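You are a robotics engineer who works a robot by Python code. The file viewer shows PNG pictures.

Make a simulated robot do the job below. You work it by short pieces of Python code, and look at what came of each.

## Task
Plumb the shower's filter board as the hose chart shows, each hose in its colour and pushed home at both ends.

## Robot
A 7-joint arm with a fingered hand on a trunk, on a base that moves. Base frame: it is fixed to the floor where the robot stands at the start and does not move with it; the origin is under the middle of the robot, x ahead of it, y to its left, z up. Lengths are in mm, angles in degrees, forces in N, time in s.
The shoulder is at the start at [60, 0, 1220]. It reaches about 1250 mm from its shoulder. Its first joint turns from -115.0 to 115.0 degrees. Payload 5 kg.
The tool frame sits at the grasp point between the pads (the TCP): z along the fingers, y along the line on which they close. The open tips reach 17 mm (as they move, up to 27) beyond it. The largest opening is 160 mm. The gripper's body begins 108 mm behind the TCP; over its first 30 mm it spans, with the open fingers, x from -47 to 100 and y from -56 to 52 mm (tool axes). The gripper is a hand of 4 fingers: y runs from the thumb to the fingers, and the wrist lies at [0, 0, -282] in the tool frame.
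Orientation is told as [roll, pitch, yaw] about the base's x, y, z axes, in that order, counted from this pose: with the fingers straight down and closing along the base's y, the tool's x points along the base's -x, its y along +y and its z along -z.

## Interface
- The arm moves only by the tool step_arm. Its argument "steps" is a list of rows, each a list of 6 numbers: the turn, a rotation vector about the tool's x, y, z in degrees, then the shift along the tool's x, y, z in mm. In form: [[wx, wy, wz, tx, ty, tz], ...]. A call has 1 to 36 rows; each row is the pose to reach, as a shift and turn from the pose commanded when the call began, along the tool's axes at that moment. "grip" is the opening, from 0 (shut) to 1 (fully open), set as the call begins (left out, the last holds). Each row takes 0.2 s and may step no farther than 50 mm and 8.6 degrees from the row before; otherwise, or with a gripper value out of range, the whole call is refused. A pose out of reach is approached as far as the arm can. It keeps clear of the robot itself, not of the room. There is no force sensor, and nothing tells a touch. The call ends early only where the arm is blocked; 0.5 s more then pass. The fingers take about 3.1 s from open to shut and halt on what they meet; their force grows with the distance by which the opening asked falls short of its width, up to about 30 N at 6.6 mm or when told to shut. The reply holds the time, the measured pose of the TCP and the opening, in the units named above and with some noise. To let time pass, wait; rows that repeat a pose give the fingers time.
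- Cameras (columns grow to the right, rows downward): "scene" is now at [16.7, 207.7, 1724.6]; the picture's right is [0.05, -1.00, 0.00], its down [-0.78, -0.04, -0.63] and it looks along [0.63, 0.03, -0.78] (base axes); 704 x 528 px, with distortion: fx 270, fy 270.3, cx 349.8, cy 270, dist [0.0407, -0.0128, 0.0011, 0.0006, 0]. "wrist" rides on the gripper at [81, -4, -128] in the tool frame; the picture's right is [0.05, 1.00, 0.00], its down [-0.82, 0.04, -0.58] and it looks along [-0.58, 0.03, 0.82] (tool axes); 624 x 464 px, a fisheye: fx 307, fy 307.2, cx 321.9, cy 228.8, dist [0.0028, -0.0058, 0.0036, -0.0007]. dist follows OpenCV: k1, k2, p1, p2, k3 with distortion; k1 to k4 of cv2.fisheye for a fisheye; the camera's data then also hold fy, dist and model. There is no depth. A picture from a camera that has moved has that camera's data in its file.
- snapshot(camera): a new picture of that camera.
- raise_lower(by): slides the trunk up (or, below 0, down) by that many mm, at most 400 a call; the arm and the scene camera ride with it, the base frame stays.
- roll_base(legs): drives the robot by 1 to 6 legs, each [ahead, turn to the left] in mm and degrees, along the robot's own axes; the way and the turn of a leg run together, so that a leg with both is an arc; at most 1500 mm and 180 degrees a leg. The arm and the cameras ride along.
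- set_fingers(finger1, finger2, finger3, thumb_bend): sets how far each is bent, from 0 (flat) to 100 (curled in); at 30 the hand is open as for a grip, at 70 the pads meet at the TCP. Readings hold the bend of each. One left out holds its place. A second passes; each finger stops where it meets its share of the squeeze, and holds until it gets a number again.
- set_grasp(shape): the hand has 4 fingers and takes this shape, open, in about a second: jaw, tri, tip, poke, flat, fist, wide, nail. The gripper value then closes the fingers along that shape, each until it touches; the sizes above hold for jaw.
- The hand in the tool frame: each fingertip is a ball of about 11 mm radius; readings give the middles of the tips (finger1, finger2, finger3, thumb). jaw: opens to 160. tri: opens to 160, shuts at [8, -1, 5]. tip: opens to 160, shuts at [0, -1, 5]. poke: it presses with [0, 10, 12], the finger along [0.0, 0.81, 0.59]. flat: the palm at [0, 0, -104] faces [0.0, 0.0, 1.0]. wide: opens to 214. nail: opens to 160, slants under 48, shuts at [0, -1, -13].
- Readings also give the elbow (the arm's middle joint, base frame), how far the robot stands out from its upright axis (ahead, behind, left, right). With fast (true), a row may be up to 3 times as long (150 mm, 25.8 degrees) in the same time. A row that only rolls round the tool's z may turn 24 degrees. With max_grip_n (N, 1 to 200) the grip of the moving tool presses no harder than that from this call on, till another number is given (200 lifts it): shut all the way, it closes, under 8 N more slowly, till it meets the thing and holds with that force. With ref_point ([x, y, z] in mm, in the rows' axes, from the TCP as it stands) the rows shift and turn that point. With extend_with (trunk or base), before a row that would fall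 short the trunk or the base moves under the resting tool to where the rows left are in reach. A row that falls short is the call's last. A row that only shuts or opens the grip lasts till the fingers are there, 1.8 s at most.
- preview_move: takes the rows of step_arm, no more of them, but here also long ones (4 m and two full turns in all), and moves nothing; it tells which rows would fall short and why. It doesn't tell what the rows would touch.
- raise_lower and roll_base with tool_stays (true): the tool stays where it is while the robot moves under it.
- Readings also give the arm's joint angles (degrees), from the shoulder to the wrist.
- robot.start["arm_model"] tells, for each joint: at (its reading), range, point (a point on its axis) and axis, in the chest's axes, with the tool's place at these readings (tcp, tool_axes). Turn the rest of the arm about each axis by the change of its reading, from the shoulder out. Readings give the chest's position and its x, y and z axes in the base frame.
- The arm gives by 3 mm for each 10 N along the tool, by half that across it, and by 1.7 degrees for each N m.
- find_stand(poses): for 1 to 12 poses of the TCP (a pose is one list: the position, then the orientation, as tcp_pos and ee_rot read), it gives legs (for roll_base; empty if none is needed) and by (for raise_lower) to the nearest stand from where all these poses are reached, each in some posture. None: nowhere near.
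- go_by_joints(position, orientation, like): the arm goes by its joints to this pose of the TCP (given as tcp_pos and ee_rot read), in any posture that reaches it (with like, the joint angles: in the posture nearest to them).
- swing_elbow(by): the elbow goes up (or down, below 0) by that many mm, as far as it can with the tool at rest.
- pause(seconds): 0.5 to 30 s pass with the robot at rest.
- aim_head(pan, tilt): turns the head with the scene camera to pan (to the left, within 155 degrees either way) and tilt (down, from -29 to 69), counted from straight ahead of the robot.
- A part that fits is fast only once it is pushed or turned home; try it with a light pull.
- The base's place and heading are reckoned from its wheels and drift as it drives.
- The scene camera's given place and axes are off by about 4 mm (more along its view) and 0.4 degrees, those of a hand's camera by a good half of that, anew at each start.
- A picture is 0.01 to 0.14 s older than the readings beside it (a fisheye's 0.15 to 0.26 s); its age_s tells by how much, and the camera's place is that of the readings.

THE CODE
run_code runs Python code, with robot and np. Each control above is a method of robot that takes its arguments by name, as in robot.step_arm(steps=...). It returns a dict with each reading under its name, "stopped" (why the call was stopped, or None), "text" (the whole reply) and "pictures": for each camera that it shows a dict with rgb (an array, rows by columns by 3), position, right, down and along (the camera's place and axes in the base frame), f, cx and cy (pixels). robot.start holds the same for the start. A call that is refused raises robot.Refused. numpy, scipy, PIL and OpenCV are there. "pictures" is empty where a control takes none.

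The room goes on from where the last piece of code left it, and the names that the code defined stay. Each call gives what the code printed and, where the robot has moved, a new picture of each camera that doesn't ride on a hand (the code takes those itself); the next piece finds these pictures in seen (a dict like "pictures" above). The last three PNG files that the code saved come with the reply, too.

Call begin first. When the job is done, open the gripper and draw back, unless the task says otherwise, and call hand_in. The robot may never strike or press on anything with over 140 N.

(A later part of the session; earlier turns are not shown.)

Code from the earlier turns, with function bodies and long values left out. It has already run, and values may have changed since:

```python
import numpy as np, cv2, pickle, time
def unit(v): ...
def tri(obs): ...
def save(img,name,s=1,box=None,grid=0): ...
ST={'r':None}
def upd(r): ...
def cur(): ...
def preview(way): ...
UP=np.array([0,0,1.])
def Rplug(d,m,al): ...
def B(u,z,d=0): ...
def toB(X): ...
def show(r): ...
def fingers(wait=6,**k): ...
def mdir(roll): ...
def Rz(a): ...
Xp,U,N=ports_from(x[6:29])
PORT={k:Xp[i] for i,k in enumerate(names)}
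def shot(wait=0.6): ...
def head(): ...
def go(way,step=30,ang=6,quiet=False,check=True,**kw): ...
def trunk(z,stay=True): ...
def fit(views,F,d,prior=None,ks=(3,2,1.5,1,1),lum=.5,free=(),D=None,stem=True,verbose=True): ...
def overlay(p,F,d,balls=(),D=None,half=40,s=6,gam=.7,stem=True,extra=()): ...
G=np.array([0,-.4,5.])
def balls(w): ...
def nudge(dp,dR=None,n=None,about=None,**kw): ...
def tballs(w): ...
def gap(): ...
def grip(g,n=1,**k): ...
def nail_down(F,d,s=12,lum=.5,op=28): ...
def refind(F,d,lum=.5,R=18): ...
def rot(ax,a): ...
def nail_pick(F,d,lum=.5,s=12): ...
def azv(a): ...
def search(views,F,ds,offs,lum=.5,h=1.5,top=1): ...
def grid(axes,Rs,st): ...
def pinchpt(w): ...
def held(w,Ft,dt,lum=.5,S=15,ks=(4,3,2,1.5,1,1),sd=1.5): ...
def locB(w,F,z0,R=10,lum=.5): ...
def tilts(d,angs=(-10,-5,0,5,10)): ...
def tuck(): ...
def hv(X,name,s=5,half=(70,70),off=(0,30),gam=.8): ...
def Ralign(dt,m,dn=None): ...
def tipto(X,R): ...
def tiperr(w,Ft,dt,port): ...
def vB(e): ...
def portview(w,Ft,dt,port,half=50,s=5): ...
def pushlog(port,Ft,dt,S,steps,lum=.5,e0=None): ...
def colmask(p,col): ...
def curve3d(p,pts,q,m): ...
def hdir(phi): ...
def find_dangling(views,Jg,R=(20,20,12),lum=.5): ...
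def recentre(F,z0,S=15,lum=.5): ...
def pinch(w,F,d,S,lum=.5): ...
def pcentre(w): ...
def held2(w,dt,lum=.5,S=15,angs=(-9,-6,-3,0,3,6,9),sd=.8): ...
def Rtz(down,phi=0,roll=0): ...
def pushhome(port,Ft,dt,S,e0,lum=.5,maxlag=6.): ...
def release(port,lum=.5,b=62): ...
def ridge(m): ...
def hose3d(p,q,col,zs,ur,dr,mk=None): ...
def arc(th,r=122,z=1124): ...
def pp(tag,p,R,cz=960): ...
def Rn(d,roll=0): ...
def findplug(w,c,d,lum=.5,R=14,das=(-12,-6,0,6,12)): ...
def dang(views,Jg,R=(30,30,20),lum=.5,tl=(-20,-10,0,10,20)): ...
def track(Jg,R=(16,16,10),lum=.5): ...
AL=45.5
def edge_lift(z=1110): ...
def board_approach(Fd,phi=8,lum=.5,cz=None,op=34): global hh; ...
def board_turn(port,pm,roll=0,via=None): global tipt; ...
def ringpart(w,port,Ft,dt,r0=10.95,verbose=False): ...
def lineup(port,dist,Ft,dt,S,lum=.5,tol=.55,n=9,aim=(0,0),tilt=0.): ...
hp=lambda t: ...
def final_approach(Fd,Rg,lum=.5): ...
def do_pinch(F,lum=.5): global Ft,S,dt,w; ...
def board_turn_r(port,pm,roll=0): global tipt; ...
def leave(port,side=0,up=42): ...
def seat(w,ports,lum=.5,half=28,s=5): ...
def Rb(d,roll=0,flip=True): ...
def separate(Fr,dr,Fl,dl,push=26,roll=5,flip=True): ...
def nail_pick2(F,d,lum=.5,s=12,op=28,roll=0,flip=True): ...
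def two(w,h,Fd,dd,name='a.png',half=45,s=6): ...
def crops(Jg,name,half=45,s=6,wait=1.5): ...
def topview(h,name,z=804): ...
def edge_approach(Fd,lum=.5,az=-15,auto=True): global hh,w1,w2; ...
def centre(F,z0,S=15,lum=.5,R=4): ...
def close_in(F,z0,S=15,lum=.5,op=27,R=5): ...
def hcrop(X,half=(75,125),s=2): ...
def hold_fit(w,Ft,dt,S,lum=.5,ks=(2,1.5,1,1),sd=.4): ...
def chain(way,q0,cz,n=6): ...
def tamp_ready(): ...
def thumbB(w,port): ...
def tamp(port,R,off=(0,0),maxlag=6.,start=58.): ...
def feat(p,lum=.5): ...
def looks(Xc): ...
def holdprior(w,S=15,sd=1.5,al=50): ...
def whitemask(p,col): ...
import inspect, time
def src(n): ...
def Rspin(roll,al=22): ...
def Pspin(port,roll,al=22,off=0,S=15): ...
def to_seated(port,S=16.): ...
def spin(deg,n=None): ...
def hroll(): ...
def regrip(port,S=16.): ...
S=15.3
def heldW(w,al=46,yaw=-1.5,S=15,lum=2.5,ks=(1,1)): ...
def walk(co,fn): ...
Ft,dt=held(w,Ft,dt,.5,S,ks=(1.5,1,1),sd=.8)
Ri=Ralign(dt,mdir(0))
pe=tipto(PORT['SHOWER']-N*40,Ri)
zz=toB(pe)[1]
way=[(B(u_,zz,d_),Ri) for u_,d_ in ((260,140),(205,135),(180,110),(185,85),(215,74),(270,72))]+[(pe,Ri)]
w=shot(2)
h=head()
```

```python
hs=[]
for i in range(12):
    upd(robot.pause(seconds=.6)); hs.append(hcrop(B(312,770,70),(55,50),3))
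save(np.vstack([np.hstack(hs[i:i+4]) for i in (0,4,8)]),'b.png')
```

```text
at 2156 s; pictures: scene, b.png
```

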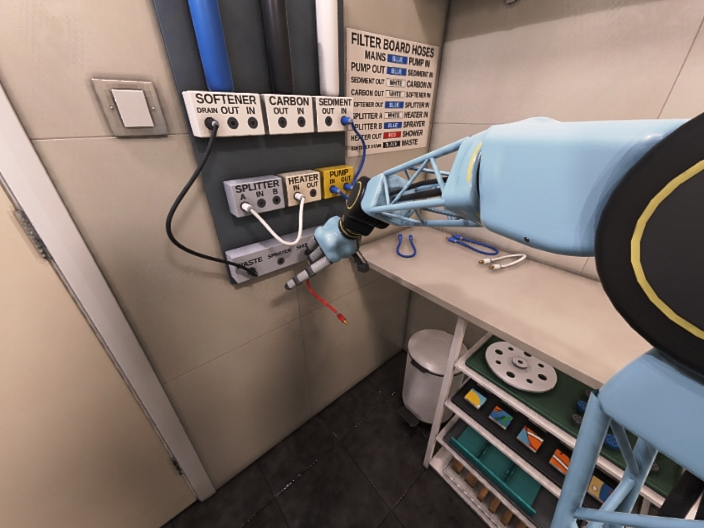

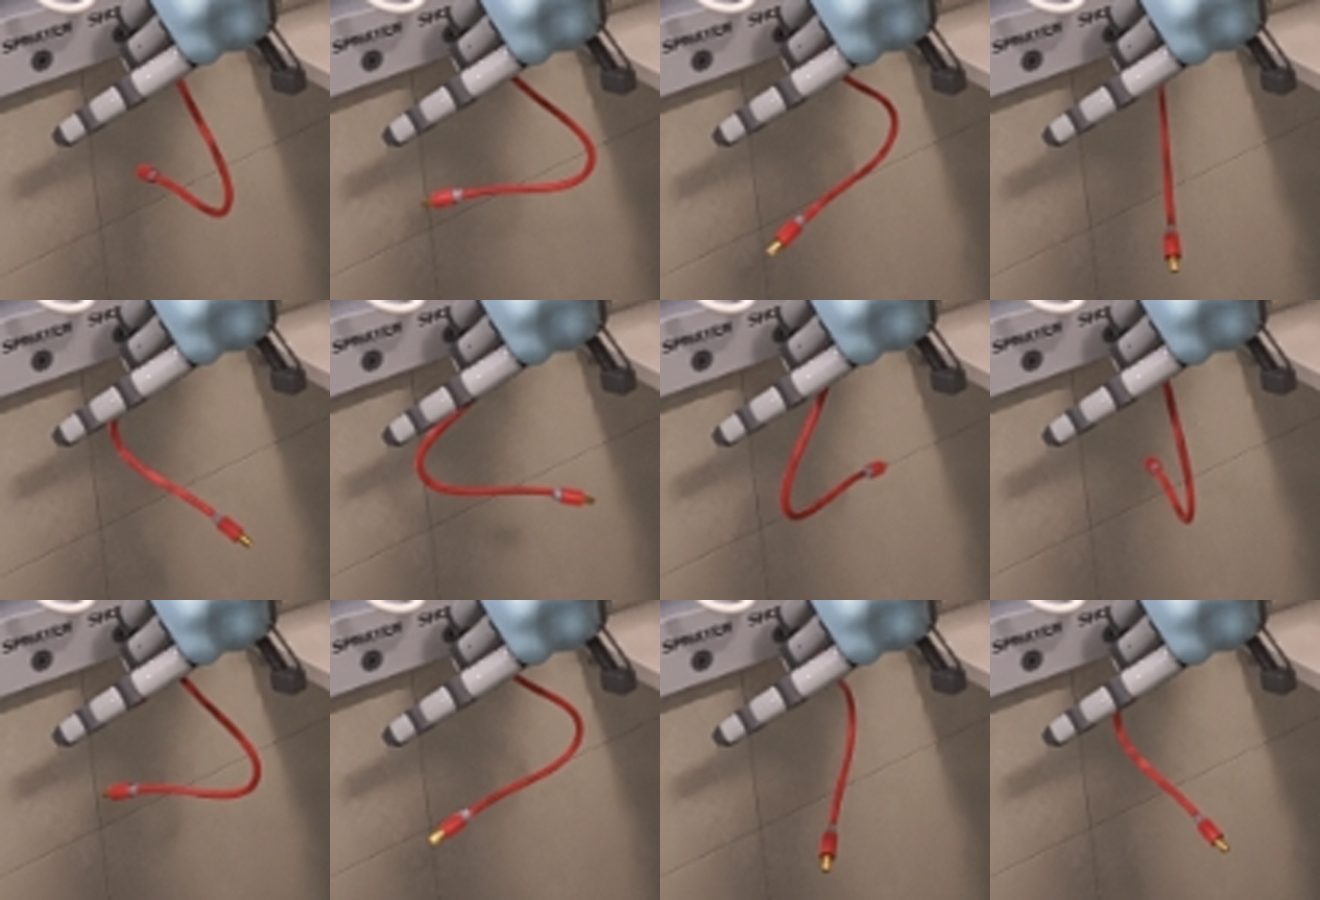

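```python
t0=time.time()
for k in range(3): upd(robot.pause(seconds=25))
hs=[]
for i in range(8):
    upd(robot.pause(seconds=1.)); hs.append(hcrop(B(312,770,70),(55,50),3))
save(np.vstack([np.hstack(hs[i:i+4]) for i in (0,4)]),'b.png'); print(time.time()-t0,gap())
```

```text
105.20327305793762 31.682960720235727
at 2244 s; pictures: scene, b.png
```

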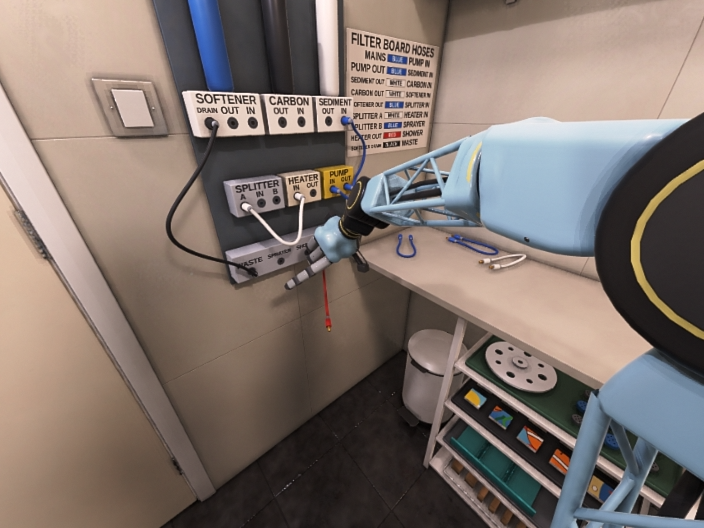

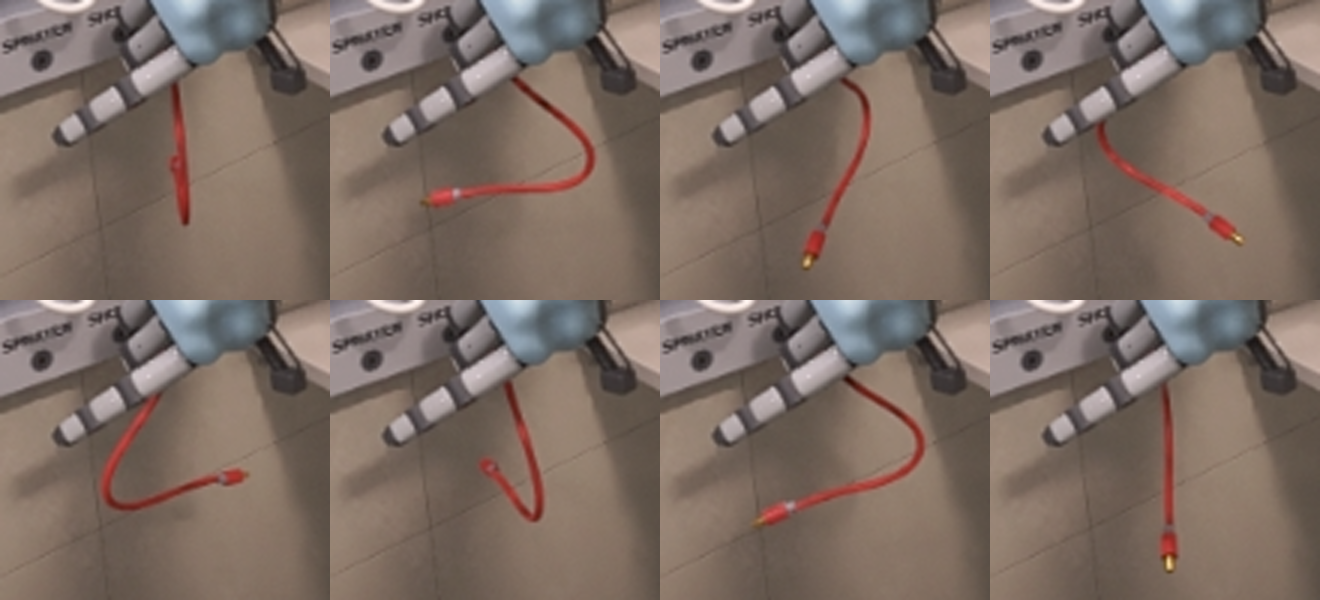

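```python
fingers(finger1=45); fingers(finger1=60); show(ST['r'])
hs=[]
for i in range(8):
    upd(robot.pause(seconds=1.2)); hs.append(hcrop(B(312,770,70),(55,50),3))
save(np.vstack([np.hstack(hs[i:i+4]) for i in (0,4)]),'b.png'); w=shot(); save(w['rgb'],'a.png',1.2); print(gap())
```

```text
fingers 56.6 [51.0, 68.0, 100.0, 67.0] [[30.1, 46.6, 13.0], [0.1, 13.5, 6.5], [-30.8, -24.9, -52.2], [0.1, -18.0, 3.1]]
31.682960720235727
at 2265 s; pictures: scene, b.png, a.png
```

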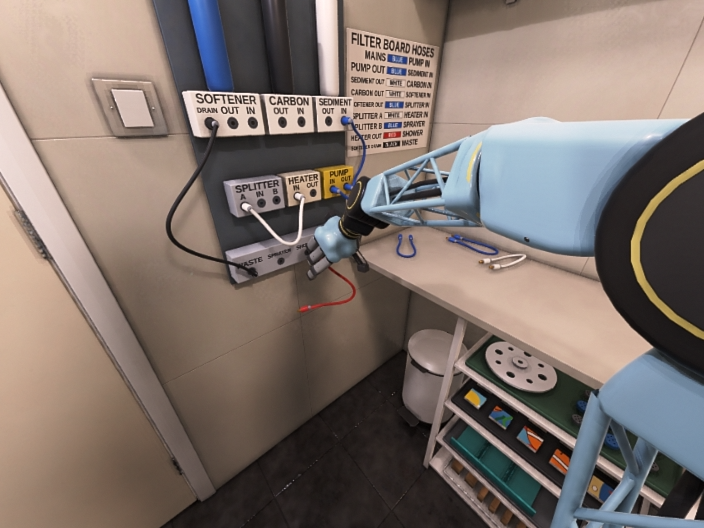

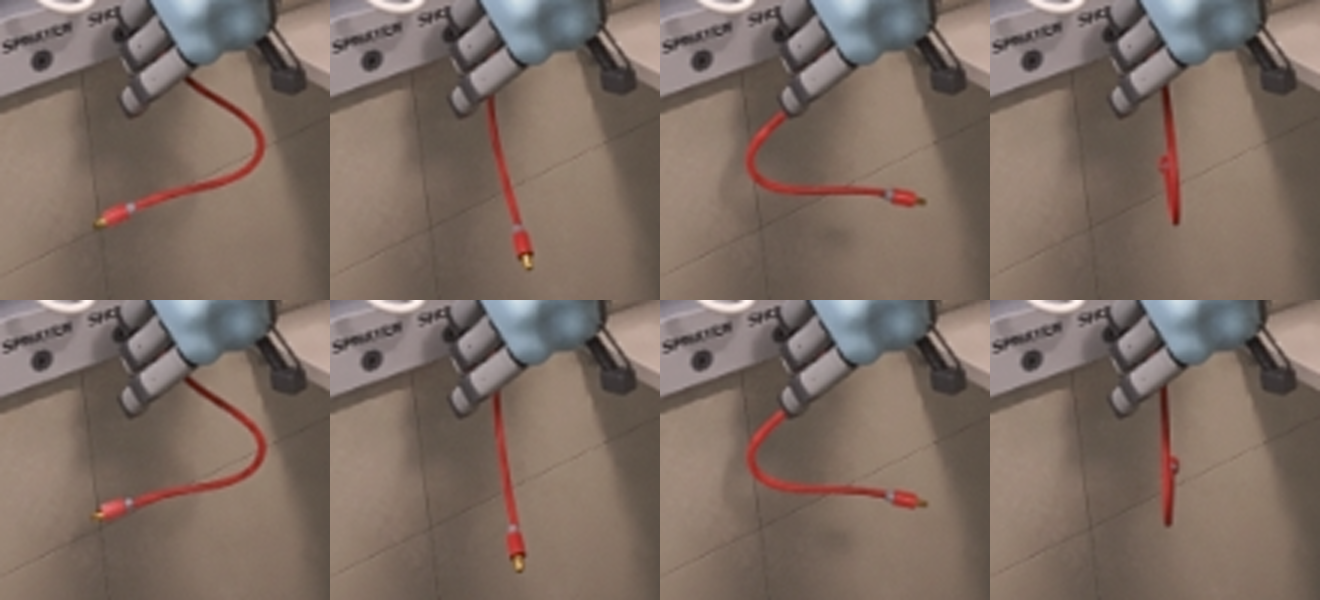

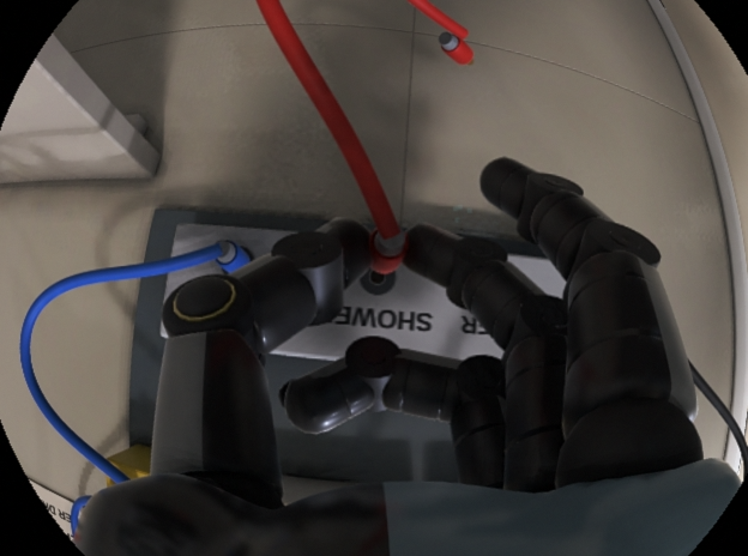

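```python
show(ST['r']); fingers(finger1=63); show(ST['r']); fingers(finger1=63); show(ST['r'])
hs=[]
for i in range(8):
    upd(robot.pause(seconds=1.2)); hs.append(hcrop(B(312,770,70),(55,50),3))
save(np.vstack([np.hstack(hs[i:i+4]) for i in (0,4)]),'b.png'); w=shot(); save(w['rgb'],'a.png',1.2); print(gap())
```

```text
fingers 56.6 [51.0, 68.0, 100.0, 67.0] [[30.1, 46.6, 13.0], [0.1, 13.5, 6.5], [-30.8, -24.9, -52.2], [0.1, -18.0, 3.1]]
fingers 37.1 [63.0, 68.0, 100.0, 67.0] [[30.6, 24.4, 5.5], [0.1, 13.5, 6.5], [-30.8, -24.9, -52.2], [0.1, -18.0, 3.1]]
fingers 37.1 [63.0, 68.0, 100.0, 67.0] [[30.6, 24.4, 5.5], [0.1, 13.5, 6.5], [-30.8, -24.9, -52.2], [0.1, -18.0, 3.1]]
31.682960720235727
at 2283 s; pictures: scene, b.png, a.png
```

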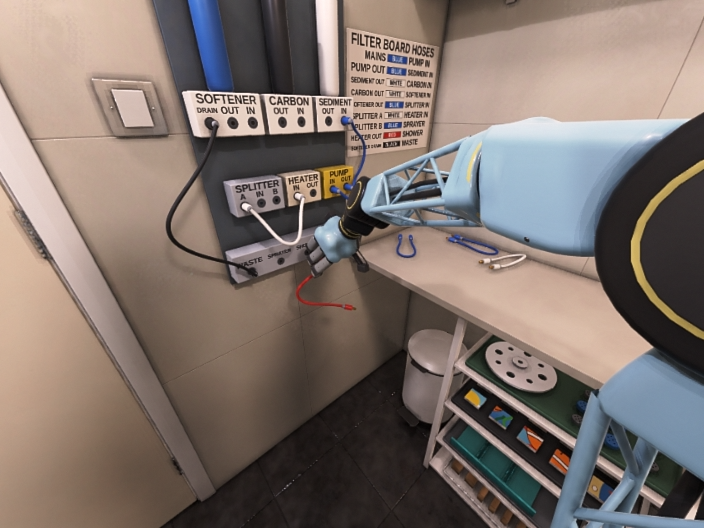

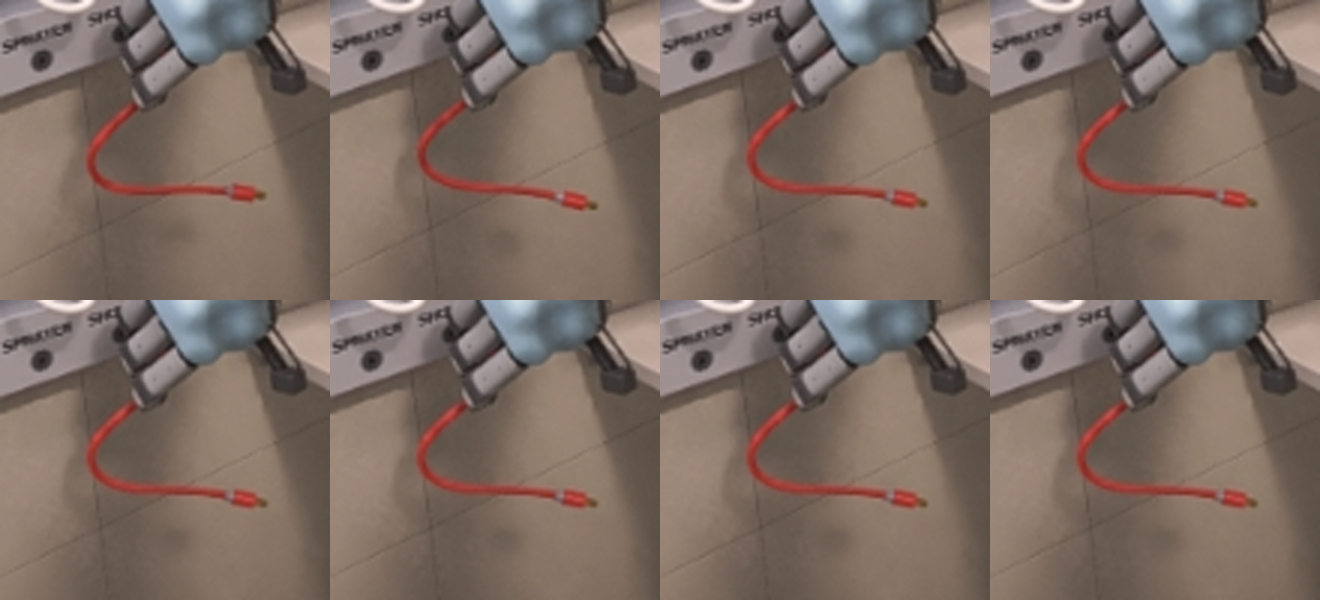

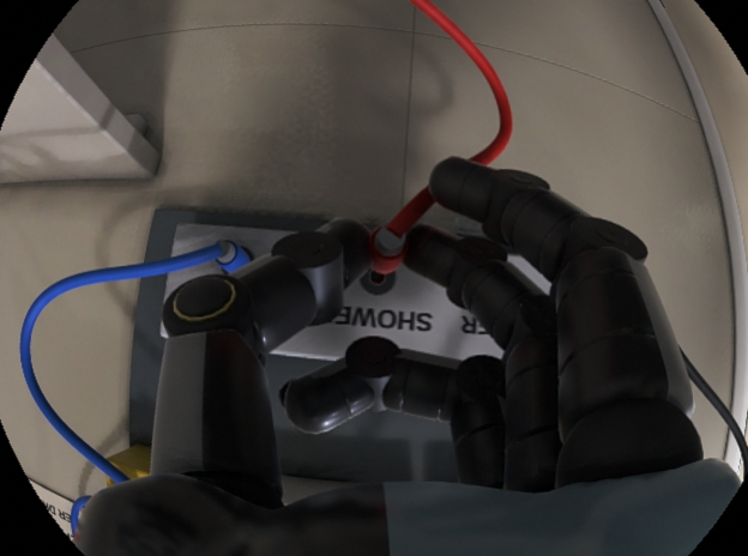

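```python
Ft,dt=heldW(w,47,S=S,lum=.5,ks=(1.5,1,1))
w,Ft,dt,e=lineup('SHOWER',14,Ft,dt,S,lum=.5,tol=1.)
im1=portview(w,Ft,dt,'SHOWER',half=45,s=5)
w,Ft,dt,e=lineup('SHOWER',3,Ft,dt,S,lum=.5,aim=(0,.2),tol=.6)
print('alpha',np.degrees(np.arctan2(-dt[0],dt[2])))
save(np.hstack([im1,portview(w,Ft,dt,'SHOWER',half=45,s=5)]),'b.png'); save(w['rgb'],'a.png',1.3)
```

```text
fit F [-10.37  -1.27  14.72] d [-0.733, -0.058, 0.677] n 46 med px 0.091 {}
   alpha 47.3 yaw -3.3 s -14.3 off [0.03 0.5  0.08] gap 31.7 tip [-20.64  -2.08  24.2 ]
  tip [ 0.51  1.2  39.85] ang [0.42 1.43] ports 0.5 gap 31.7
  tip [ 0.27 -0.26 13.79] ang [-0.45  0.33] ports 0.5 gap 31.7
  tip [ 0.31 -0.23 13.78] ang [-0.42  0.43] ports 0.5 gap 31.7
  tip [-0.73  0.4   3.18] ang [-0.56  0.52] ports 0.5 gap 31.7
  tip [-0.14 -0.09  3.18] ang [-0.57  0.5 ] ports 0.5 gap 31.7
alpha 47.88857020046193
at 2288 s; pictures: scene, b.png, a.png
```

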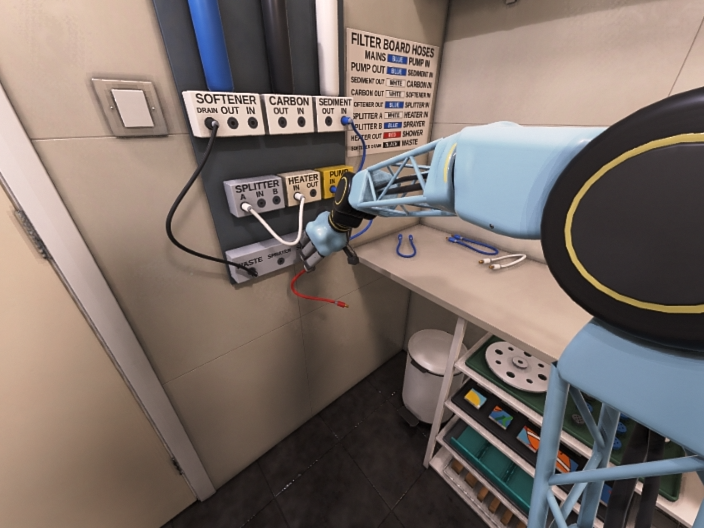

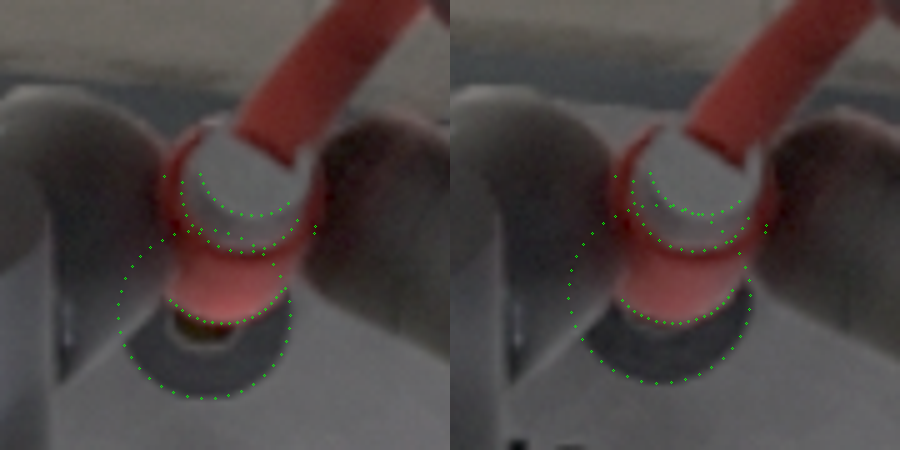

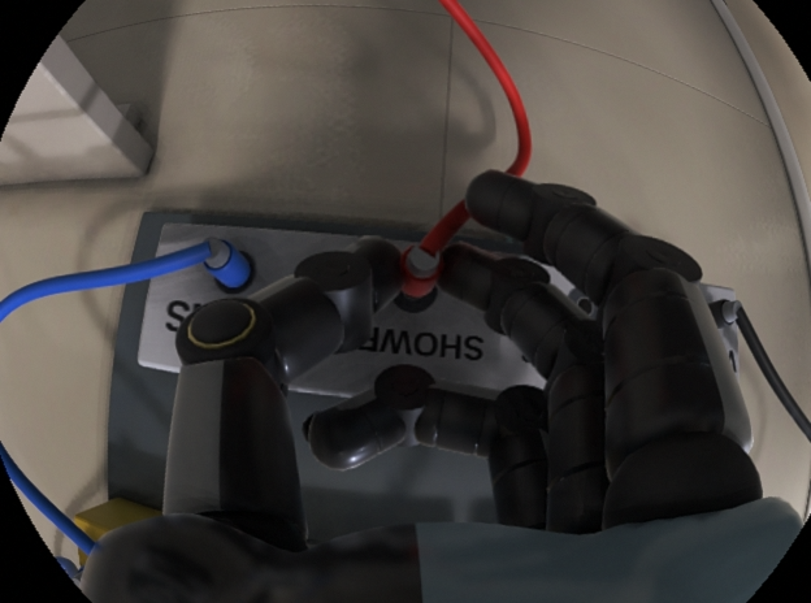

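```python
ok,w,Ft,dt,lag=pushhome('SHOWER',Ft,dt,S,e[2],lum=.5); print(ok,lag)
```

```text
cmd 3.0 lag 0.1 hand [0.19 1.33 0.32] seen [0.39 1.4  0.31] ang [-0.24  0.61] gap 31.7 np None
  cmd 6.0 lag -0.3 hand [ 1.36  1.23 -3.08] seen [ 1.45  1.26 -3.08] ang [-0.4  0.5] gap 31.7 np None
  cmd 9.0 lag -0.3 hand [ 0.47  1.17 -6.11] seen [ 0.21  1.12 -5.72] ang [-1.03  0.02] gap 32.7 np None
  cmd 12.0 lag 0.3 hand [ 0.15  1.52 -8.5 ] seen [-0.03  1.46 -8.11] ang [-0.68  0.08] gap 32.7 np None
  cmd 14.0 lag 0.4 hand [  0.47   0.39 -10.43] seen [  0.17   0.13 -10.11] ang [-0.79 -0.37] gap 31.6 np None
  cmd 16.0 lag 1.8 hand [  0.29   1.29 -11.02] seen [ -0.09   0.95 -10.7 ] ang [-0.91 -0.41] gap 31.6 np None
  cmd 18.0 lag 2.4 hand [  0.53  -0.29 -12.46] seen [ -0.03  -0.61 -12.14] ang [-1.07 -0.44] gap 31.6 np None
  cmd 20.0 lag 5.0 hand [  1.28   1.09 -11.82] seen [  0.82   0.81 -11.48] ang [-0.82 -0.45] gap 31.6 np None
  cmd 22.0 lag 4.5 hand [  0.09   1.13 -14.3 ] seen [ -0.53   1.03 -13.96] ang [-0.59 -0.14] gap 31.6 np None
  cmd 24.0 lag 6.7 hand [  0.33   1.75 -14.15] seen [ -0.41   1.74 -13.78] ang [-0.57 -0.21] gap 31.6 np None
  cmd 15.1 lag -1.6 hand [ -0.6    1.02 -13.5 ] seen [ -0.53   1.09 -12.98] ang [-0.87  0.39] gap 32.5 np None
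  pull test: fast 0.65
True 6.67548765868052
at 2304 s; pictures: scene, a.png
```

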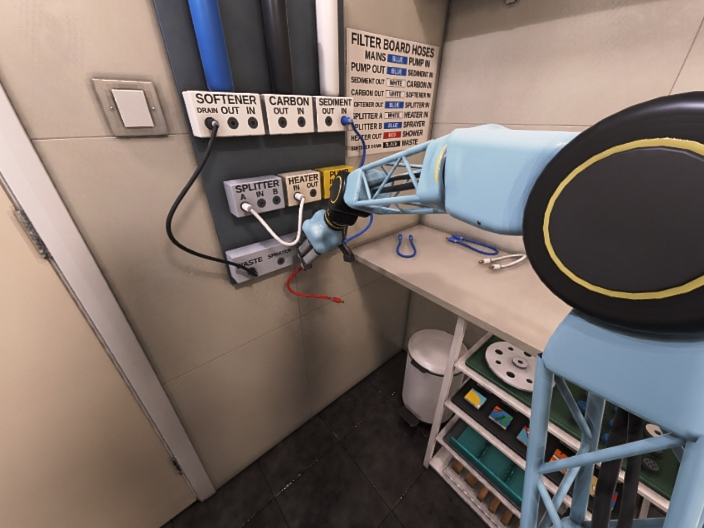

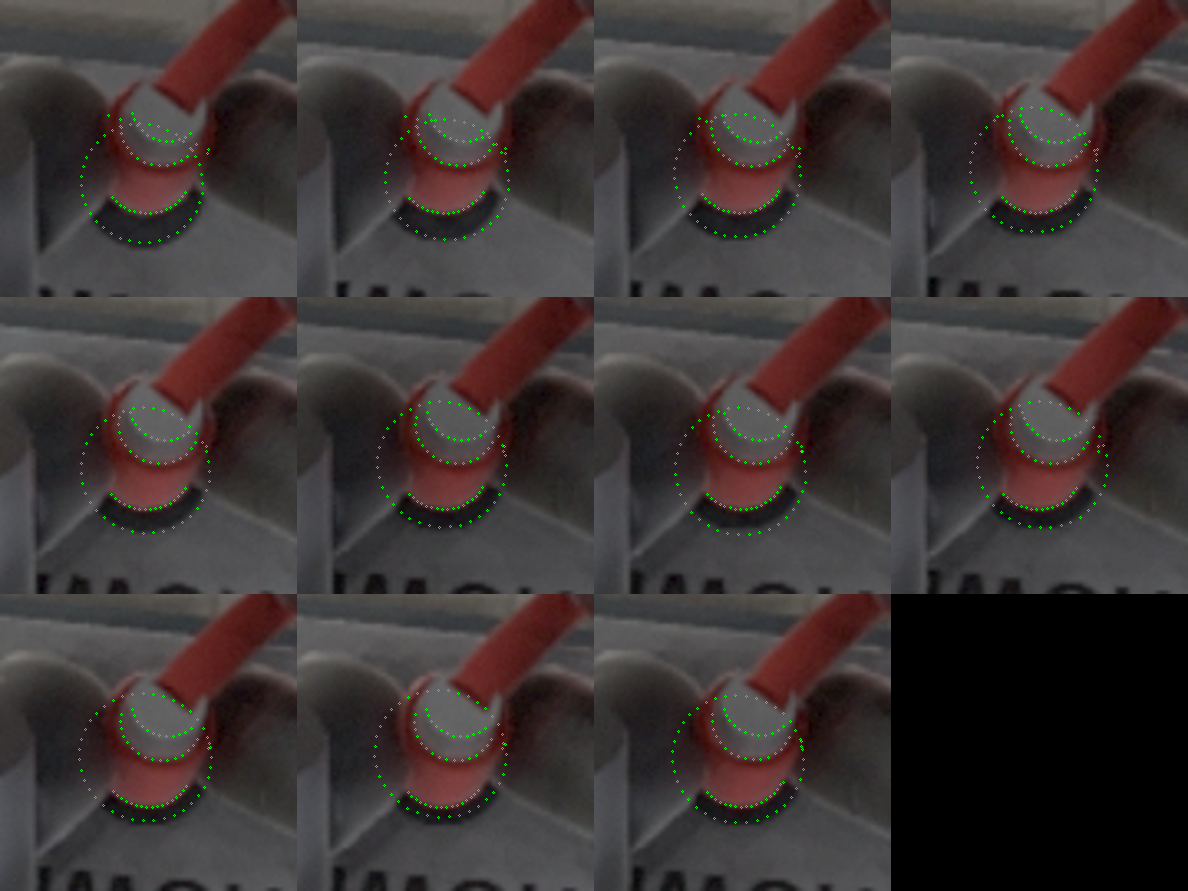

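```python
hs=[hcrop(B(312,770,70),(55,50),3)]
fingers(finger1=56); fingers(finger1=30); fingers(finger1=0); hs.append(hcrop(B(312,770,70),(55,50),3))
im=release('SHOWER',.5,b=62); hs.append(hcrop(B(312,770,70),(55,50),3))
nudge(UP*20-N*10,n=4); nudge(-N*50+UP*5,n=4); hs.append(hcrop(B(312,770,70),(55,50),3))
for i in range(4):
    upd(robot.pause(seconds=1.2)); hs.append(hcrop(B(312,770,70),(55,50),3))
save(np.vstack([np.hstack(hs[i:i+4]) for i in (0,4)]),'b.png'); w=shot(); save(w['rgb'],'a.png',1.2)
```

```text
seated front face [-0.21  0.32 -1.24] ang [-0.93  1.42]
at 2323 s; pictures: scene, b.png, a.png
```

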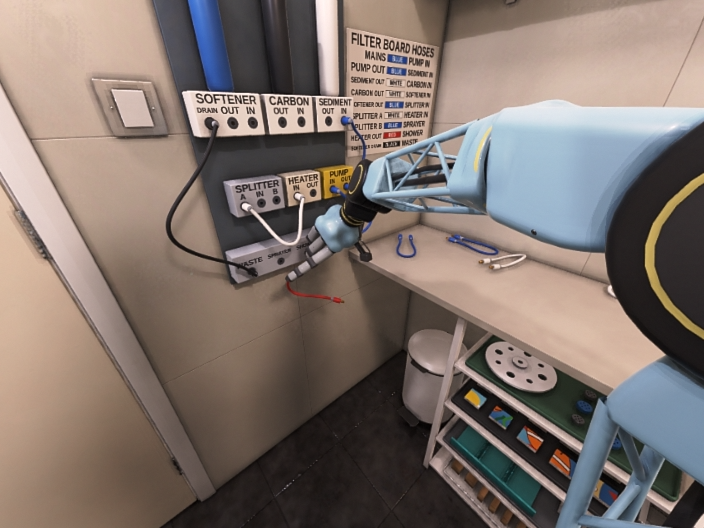

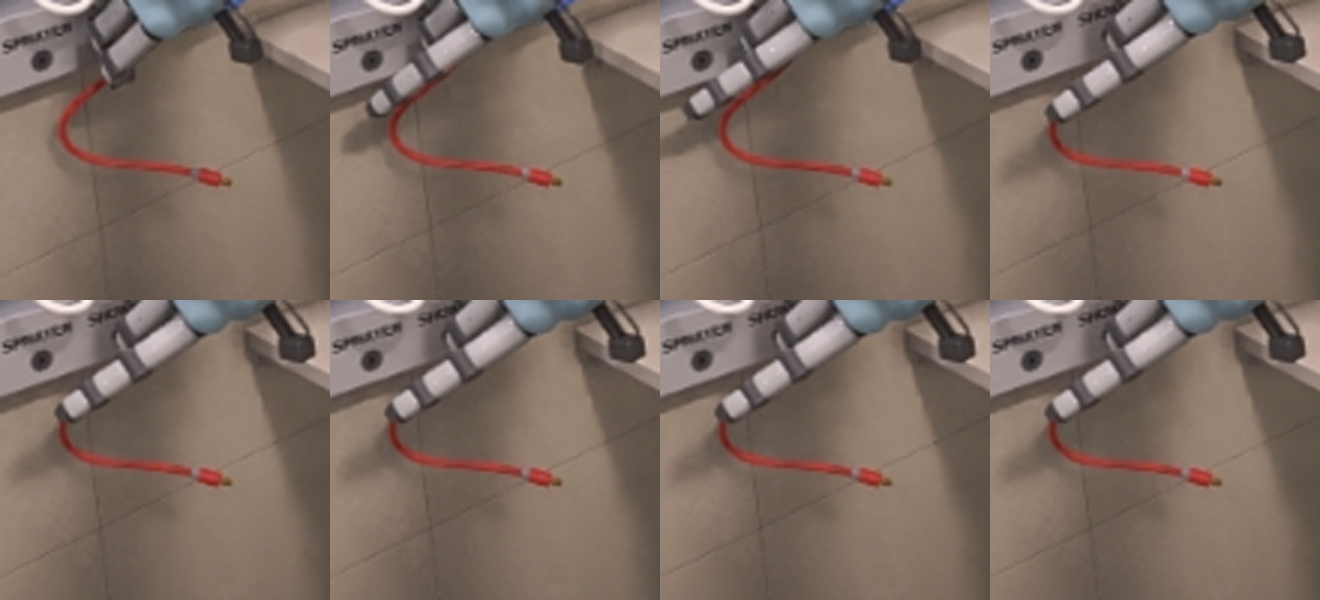

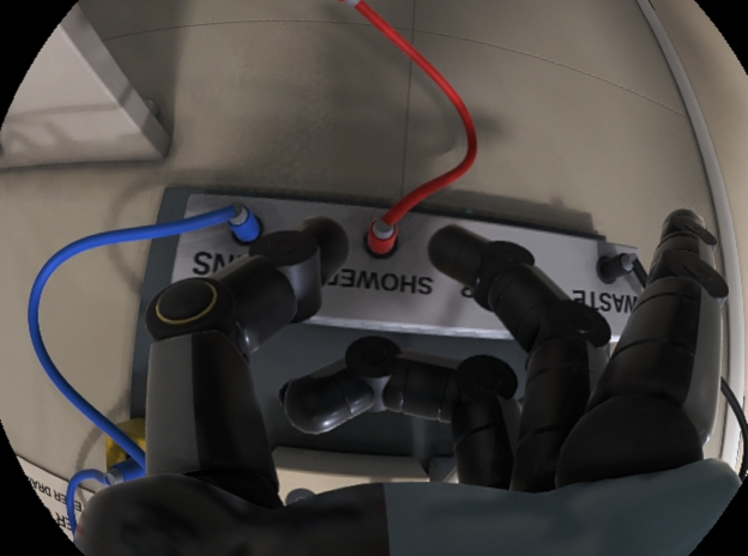

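```python
go([(B(312,890,150),Ri),(B(312,830,170),Rtz(40,0,0))],step=18,quiet=True)
w=shot(1.); h=head()
save(w['rgb'],'a.png',1.5,None,50); save(h['rgb'],'b.png',7,(275,245,375,325),10)
print(ST['r']['joint angles'])
```

```text
[3.9, -5.9, 14.9, 125.4, 60.7, 26.6, -166.7]
at 2327 s; pictures: scene, a.png, b.png
```

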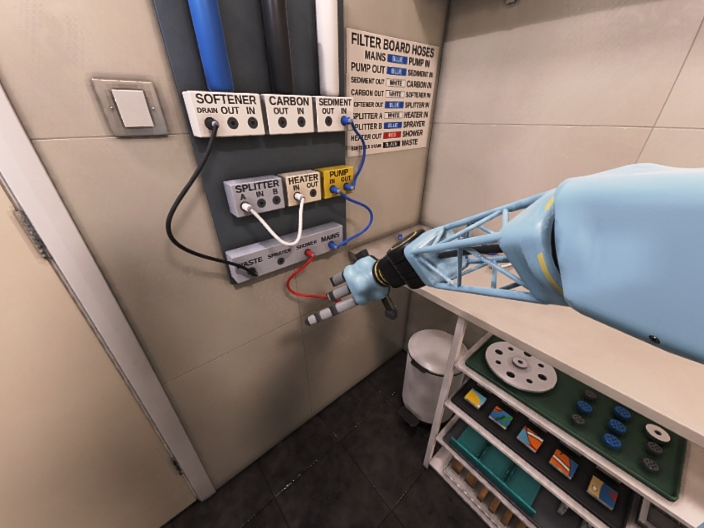

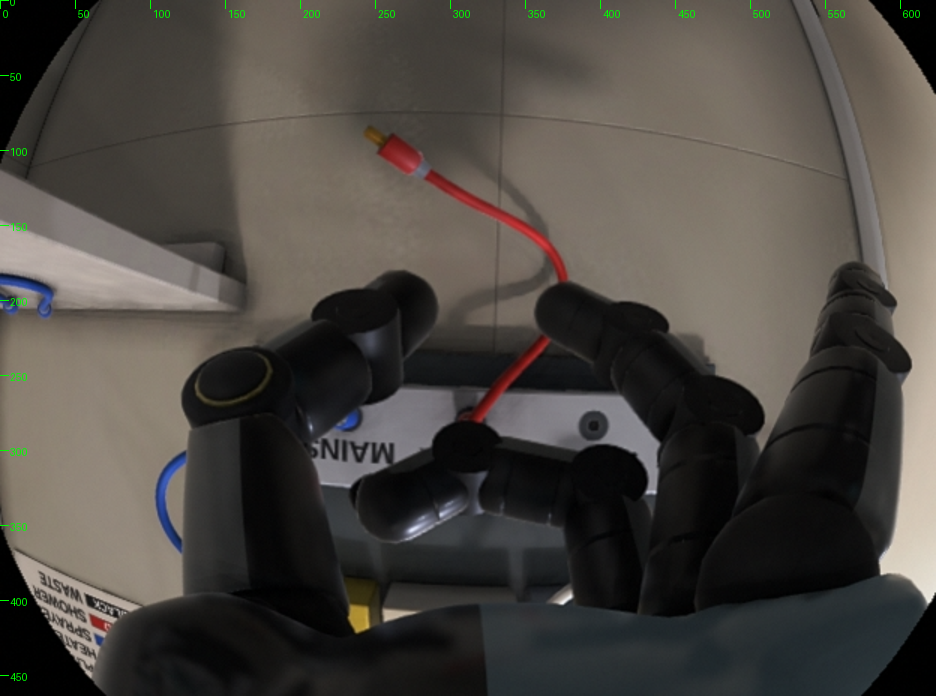

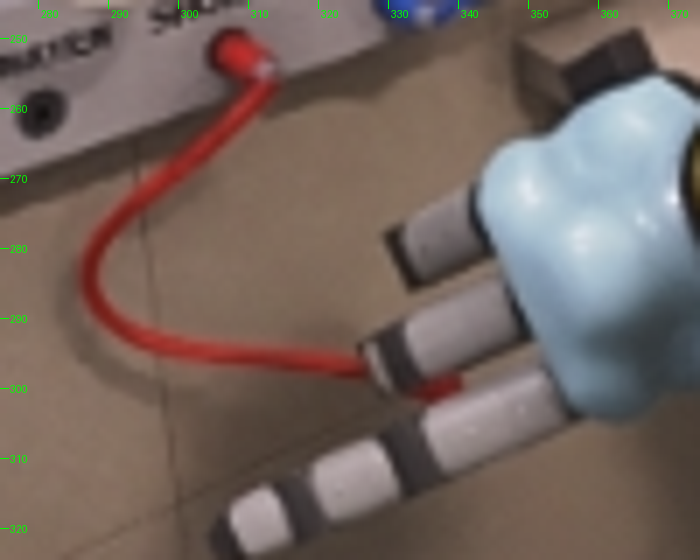

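```python
wA=w
pm=B(340,830,190)
go([(pm,Rtz(45,10,90)),(pm,Rtz(45,10,179))],step=18,ang=8)
w=shot(1.); h=head()
save(w['rgb'],'a.png',1.5,None,50); save(h['rgb'],'b.png',7,(275,245,375,325),10)
```

```text
t 2332.0 pos [371.2 381.9 829.5] rot [  1.   44.9 -83.1] open 143.8 q [ 12.2  -2.6  16.3 119.8  52.4  40.9   8.6] elbow [ 109.1 -141.9 1200.1] chestz 701.8 stop None
at 2333 s; pictures: scene, a.png, b.png
```

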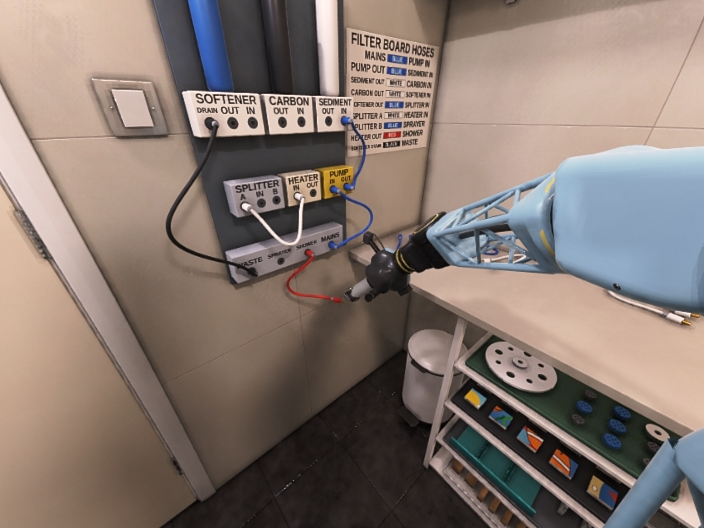

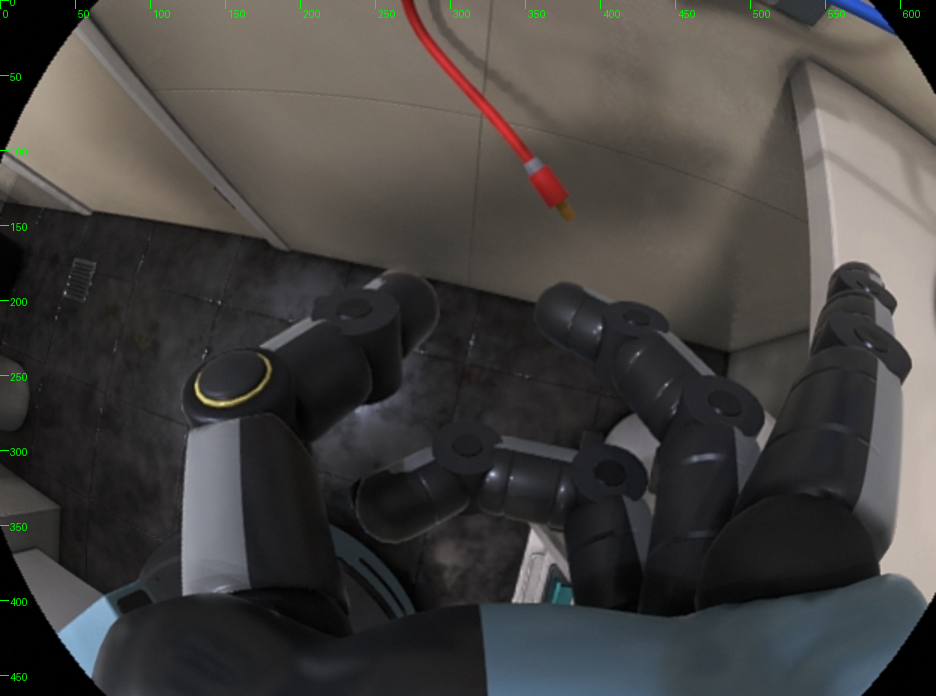

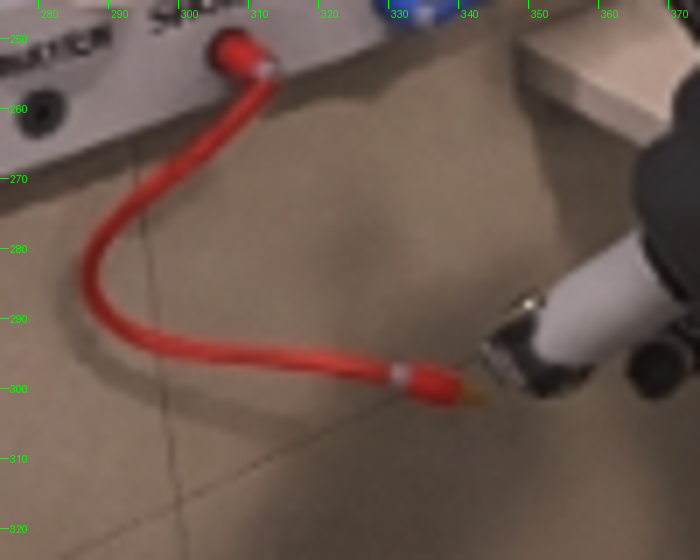

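```python
SWIVEL[0]=False
Tt,r1=tri([(wA,(243.5,87)),(w,(381,145)),(h,(343.5,301.5))]); Jt,r2=tri([(wA,(285,115.5)),(w,(352,106.5)),(h,(330,297.5))])
print(toB(Tt),r1,toB(Jt),r2,np.linalg.norm(Tt-Jt))
dA=unit(Tt-Jt); FA,dA,_=fit([(v_,balls(v_) if 'tips' in v_ else ()) for v_ in (wA,w,h)],Tt-14*dA,dA,ks=(3,2,1,1),lum=.5)
print(toB(FA),np.array([dA@U,dA[2],-dA@N]),'az',np.degrees(np.arctan2(dA@N,dA@U)),'down',np.degrees(np.arcsin(-dA[2])))
save(np.hstack([overlay(v_,FA,dA,(),half=30,s=7) for v_ in (wA,w,h)]),'a.png')
hose3d(wA,h,'red',[870,850,830,815,800,785,770,755],(200,380),(-70,100))
```

```text
[380.93 708.77  83.71] [0.52 0.37 0.25] [344.75 727.16  60.01] [0.88 0.2  0.21] 46.99778033995317
fit F [410.33 493.2  713.91] d [0.714, -0.601, -0.359] n 432 med px 0.203 {}
[369.74 713.91  75.99] [ 0.76 -0.36  0.54] az -35.55276910861596 down 21.046741800069572
870 [(7.3, 306, 29)]
850 [(8.0, 291, 17), (8.0, 290, 18), (8.0, 290, 17)]
830 [(8.0, 270, 5), (8.0, 270, 4), (8.0, 270, 3)]
815 []
800 []
785 [(6.2, 273, 93)]
770 [(6.7, 269, 55), (5.8, 279, 73), (5.5, 292, 90)]
755 [(7.5, 272, 29), (7.3, 264, 15), (6.9, 314, 84)]
at 2333 s; pictures: a.png
```

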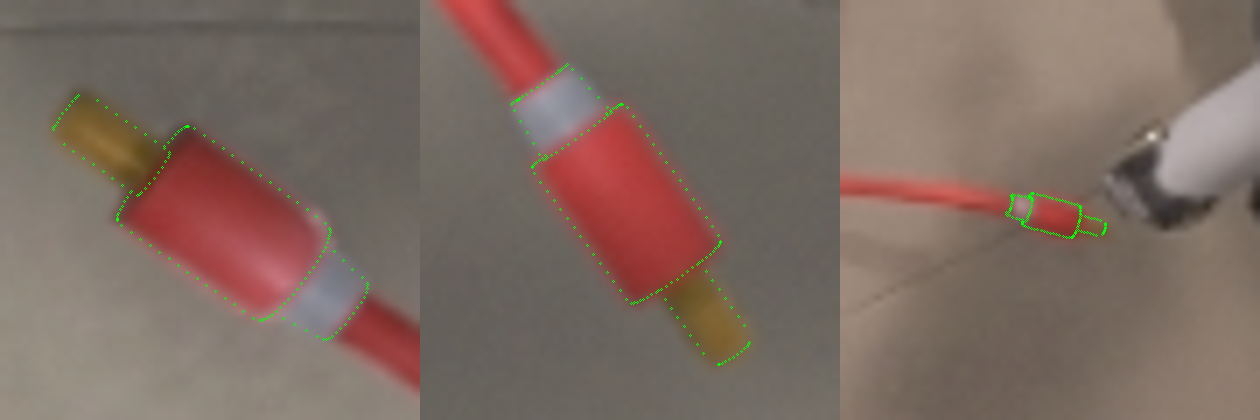

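```python
JB=PORT['SHOWER']-N*32
def hookpose(psi,Fh=FA,dh=dA,Jb=None):
    Jb=JB if Jb is None else Jb
    a0=np.degrees(np.arctan2(dh@N,dh@U)); dR=Rz(psi-a0); return Jb+dR@(Fh-Jb),dR@dh
def grasp_on(F_,d_,gam,S_=15):
    """gam: 0 = hand below the plug, +90 on its right side, -90 on its left side"""
    right=unit(np.cross(d_,UP)); n_=np.cross(right,d_); g=np.radians(gam); m=-np.cos(g)*n_+np.sin(g)*right
    R_=Rplug(d_,m,AL); return F_-S_*d_-R_@G,R_,m
for psi,gam in ((-35.5,90),(-35.5,60),(110,-40),(90,0),(135,-90)):
    F_,d_=hookpose(psi); p_,R_,m=grasp_on(F_,d_,gam)
    pp('psi %d gam %d wrist %s'%(psi,gam,toB(p_-282*R_[:,2]).round(0)),p_,R_,700)
```

```text
psi -35 gam 90 wrist [ 87. 792. 126.]
    [-71.  35. -36. 108. 105. -56. -31.]
    [-94.  65. -81. 108. -20.  27. 112.]
    [-56.  31. -17. 108.  98. -66. -28.]
    [-86.  47. -61. 108. 122. -40. -40.]
    [-94.  83. -95. 108.  30.  29.  70.]
    [ -95.   81.  -93.  108. -157.  -28. -105.]
    [-68.  34. -33. 108. -76.  58. 150.]
    [-37.  31.   7. 108.  91. -76. -28.]
    [-48.  31.  -7. 108. -85.  70. 152.]
    [-17.  34.  33. 108.  83. -88. -28.]
    [-29.  31.  18. 108. -92.  81. 152.]
psi -35 gam 60 wrist [ 73. 696.  82.]
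    [-92.  86. -86. 102. -17.  38. 140.]
    [-57.  43. -18. 102.  95. -84.  -1.]
    [-88.  67. -67. 102. 129. -50. -15.]
    [ -90.  106. -104.  102.   26.   40.  105.]
    [-82.  58. -56. 102. -63.  59. 172.]
    [-39.  42.   6. 102.  86. -97.  -0.]
    [-80.  55. -52. 102. 114. -63.  -6.]
    [ -18.   47.   35.  102.   72. -114.   -4.]
psi 110 gam -40 wrist [253. 645. 250.]
    [ -79.   72.  -71.  125. -164.   82.   10.]
    [-32.  38.  -9. 125.  -5. -88. 136.]
    [ -79.   72.  -71.  125.   16.  -82. -171.]
    [  9.  46.  40. 125. 164.  82. -74.]
    [-11.  39.  16. 125. -11. -86. 122.]
    [ 10.  47.  42. 125. -17. -82. 104.]
psi 90 gam 0 wrist [314. 600. 234.]
    [ -8.  45.  13. 119. 155.  95. -92.]
    [ -29.   45.  -11.  119.  -15. -101.  103.]
    [ -76.  113.  -93.  119.   41.  -76. -172.]
    [-26.  44.  -8. 119. 164. 100. -79.]
    [ -66.   69.  -60.  119. -164.  100.  -34.]
    [-13.  44.   7. 119. -22. -97.  92.]
    [   8.   50.   33.  119.  148.   89. -104.]
    [  9.  51.  34. 119. -33. -88.  75.]
    [  20.   58.   48.  119.  142.   81. -115.]
    [ 33. 134. 111. 119. -19. -24. -29.]
    [ 25.  64.  56. 119. -41. -76.  59.]
psi 135 gam -90 wrist [259. 791. 267.]
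    [ -56.   25.  -38.  126.  -27.  -49. -166.]
    [-16.  21.   9. 126. -19. -42. 172.]
    [-33.  21. -11. 126. 158.  45.   1.]
    [-72.  34. -59. 126. 150.  55.  28.]
    [  35.   53.   79.  126. -164.   41.  -78.]
    [  5.  24.  33. 126. -13. -40. 159.]
    [-12.  21.  13. 126. 162.  42. -10.]
    [-48.  23. -29. 126. 155.  47.   9.]
    [ 25.  35.  60. 126.  -0. -38. 134.]
at 2333 s; pictures: none, as the robot has not moved
```

```python
PG,RG,mG=grasp_on(FA,dA,82); q=ST['r']['joint angles']
for nm,t_ in (('cam',[81,-4,-128]),('f1',[30,126,-16]),('f3',[-30,126,-16]),('wrist',[0,0,-282]),('thumbk',[0,-57,-60])): print(nm,toB(PG+RG@t_).round(0))
wayin=[(B(340,820,190),Rtz(45,10,90)),(B(330,780,190),Rtz(50,-40,90)),(PG+mG*110,RG)]
chain([cur()]+wayin+[(PG+mG*40,RG),(PG,RG)],q,700)
print(preview(wayin+[(PG+mG*40,RG),(PG,RG)])[:200])
```

```text
cam [219. 765.  14.]
f1 [361. 850.  84.]
f3 [368. 829. 140.]
wrist [ 79. 765. 118.]
thumbk [283. 677.  61.]
   [ 12.  -3.  16. 120.  52.  41.   9.] 0.0
   [ 10.  -2.  14. 121.  53.  40. -82.] 0.3 maxstep 8
   [ 58. -16.  74. 125.   6.  22.  16.] 1.3 maxstep 21
   [101. -18. 147. 128. -82.  63. 162.] 76.8 maxstep 36
   [107. -18. 147. 123. -85.  58. 159.] 97.5 maxstep 2
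   [110. -18. 147. 121. -87.  54. 157.] 111.5 maxstep 2
every row is in reach
fingertips at the last pose, as now bent (base frame): [[402.0, 486.0, 850.0], [407.0, 493.0, 745.0], [340.0, 477.0, 696.0], [394.0, 511.0, 694.0]]
at 2333 s; pictures: scene
```

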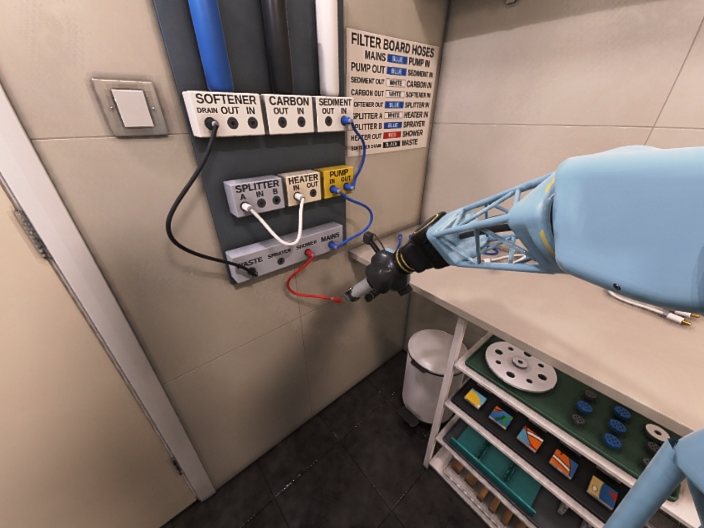

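```python
go([(B(330,830,190),Rtz(50,5,90))],step=18,ang=8)
upd(robot.set_grasp(shape='tip')); grip(34/160,3,max_grip_n=200)
go([(B(330,790,185),Rtz(62,-40,90))],step=15,ang=5)
go([(PG+mG*120,RG)],step=15,ang=4)
w=shot(1); save(w['rgb'],'a.png',1.3)
```

```text
t 2335.8 pos [362.  383.5 830.1] rot [39.9  0.2  0.2] open 143.8 q [  7.8  -3.6  15.9 118.5  40.3  38.3 -63. ] elbow [ 102.7 -146.9 1202.7] chestz 701.8 stop None
t 2341.2 pos [361.3 387.9 790.8] rot [ 28.4   0.  -44.7] open 33.0 q [  8.4   0.8  33.2 115.1 -18.7  39.6  36.5] elbow [ 118.4 -114.5 1198.9] chestz 701.8 stop None
t 2345.4 pos [312.9 411.9 704.7] rot [ 80.2  20.2 -87.5] open 33.0 q [-21.   33.2  37.  120.8 -93.1  99.7 169.3] elbow [ 198.3  126.  1099.9] chestz 700.9 stop None
at 2346 s; pictures: scene, a.png
```

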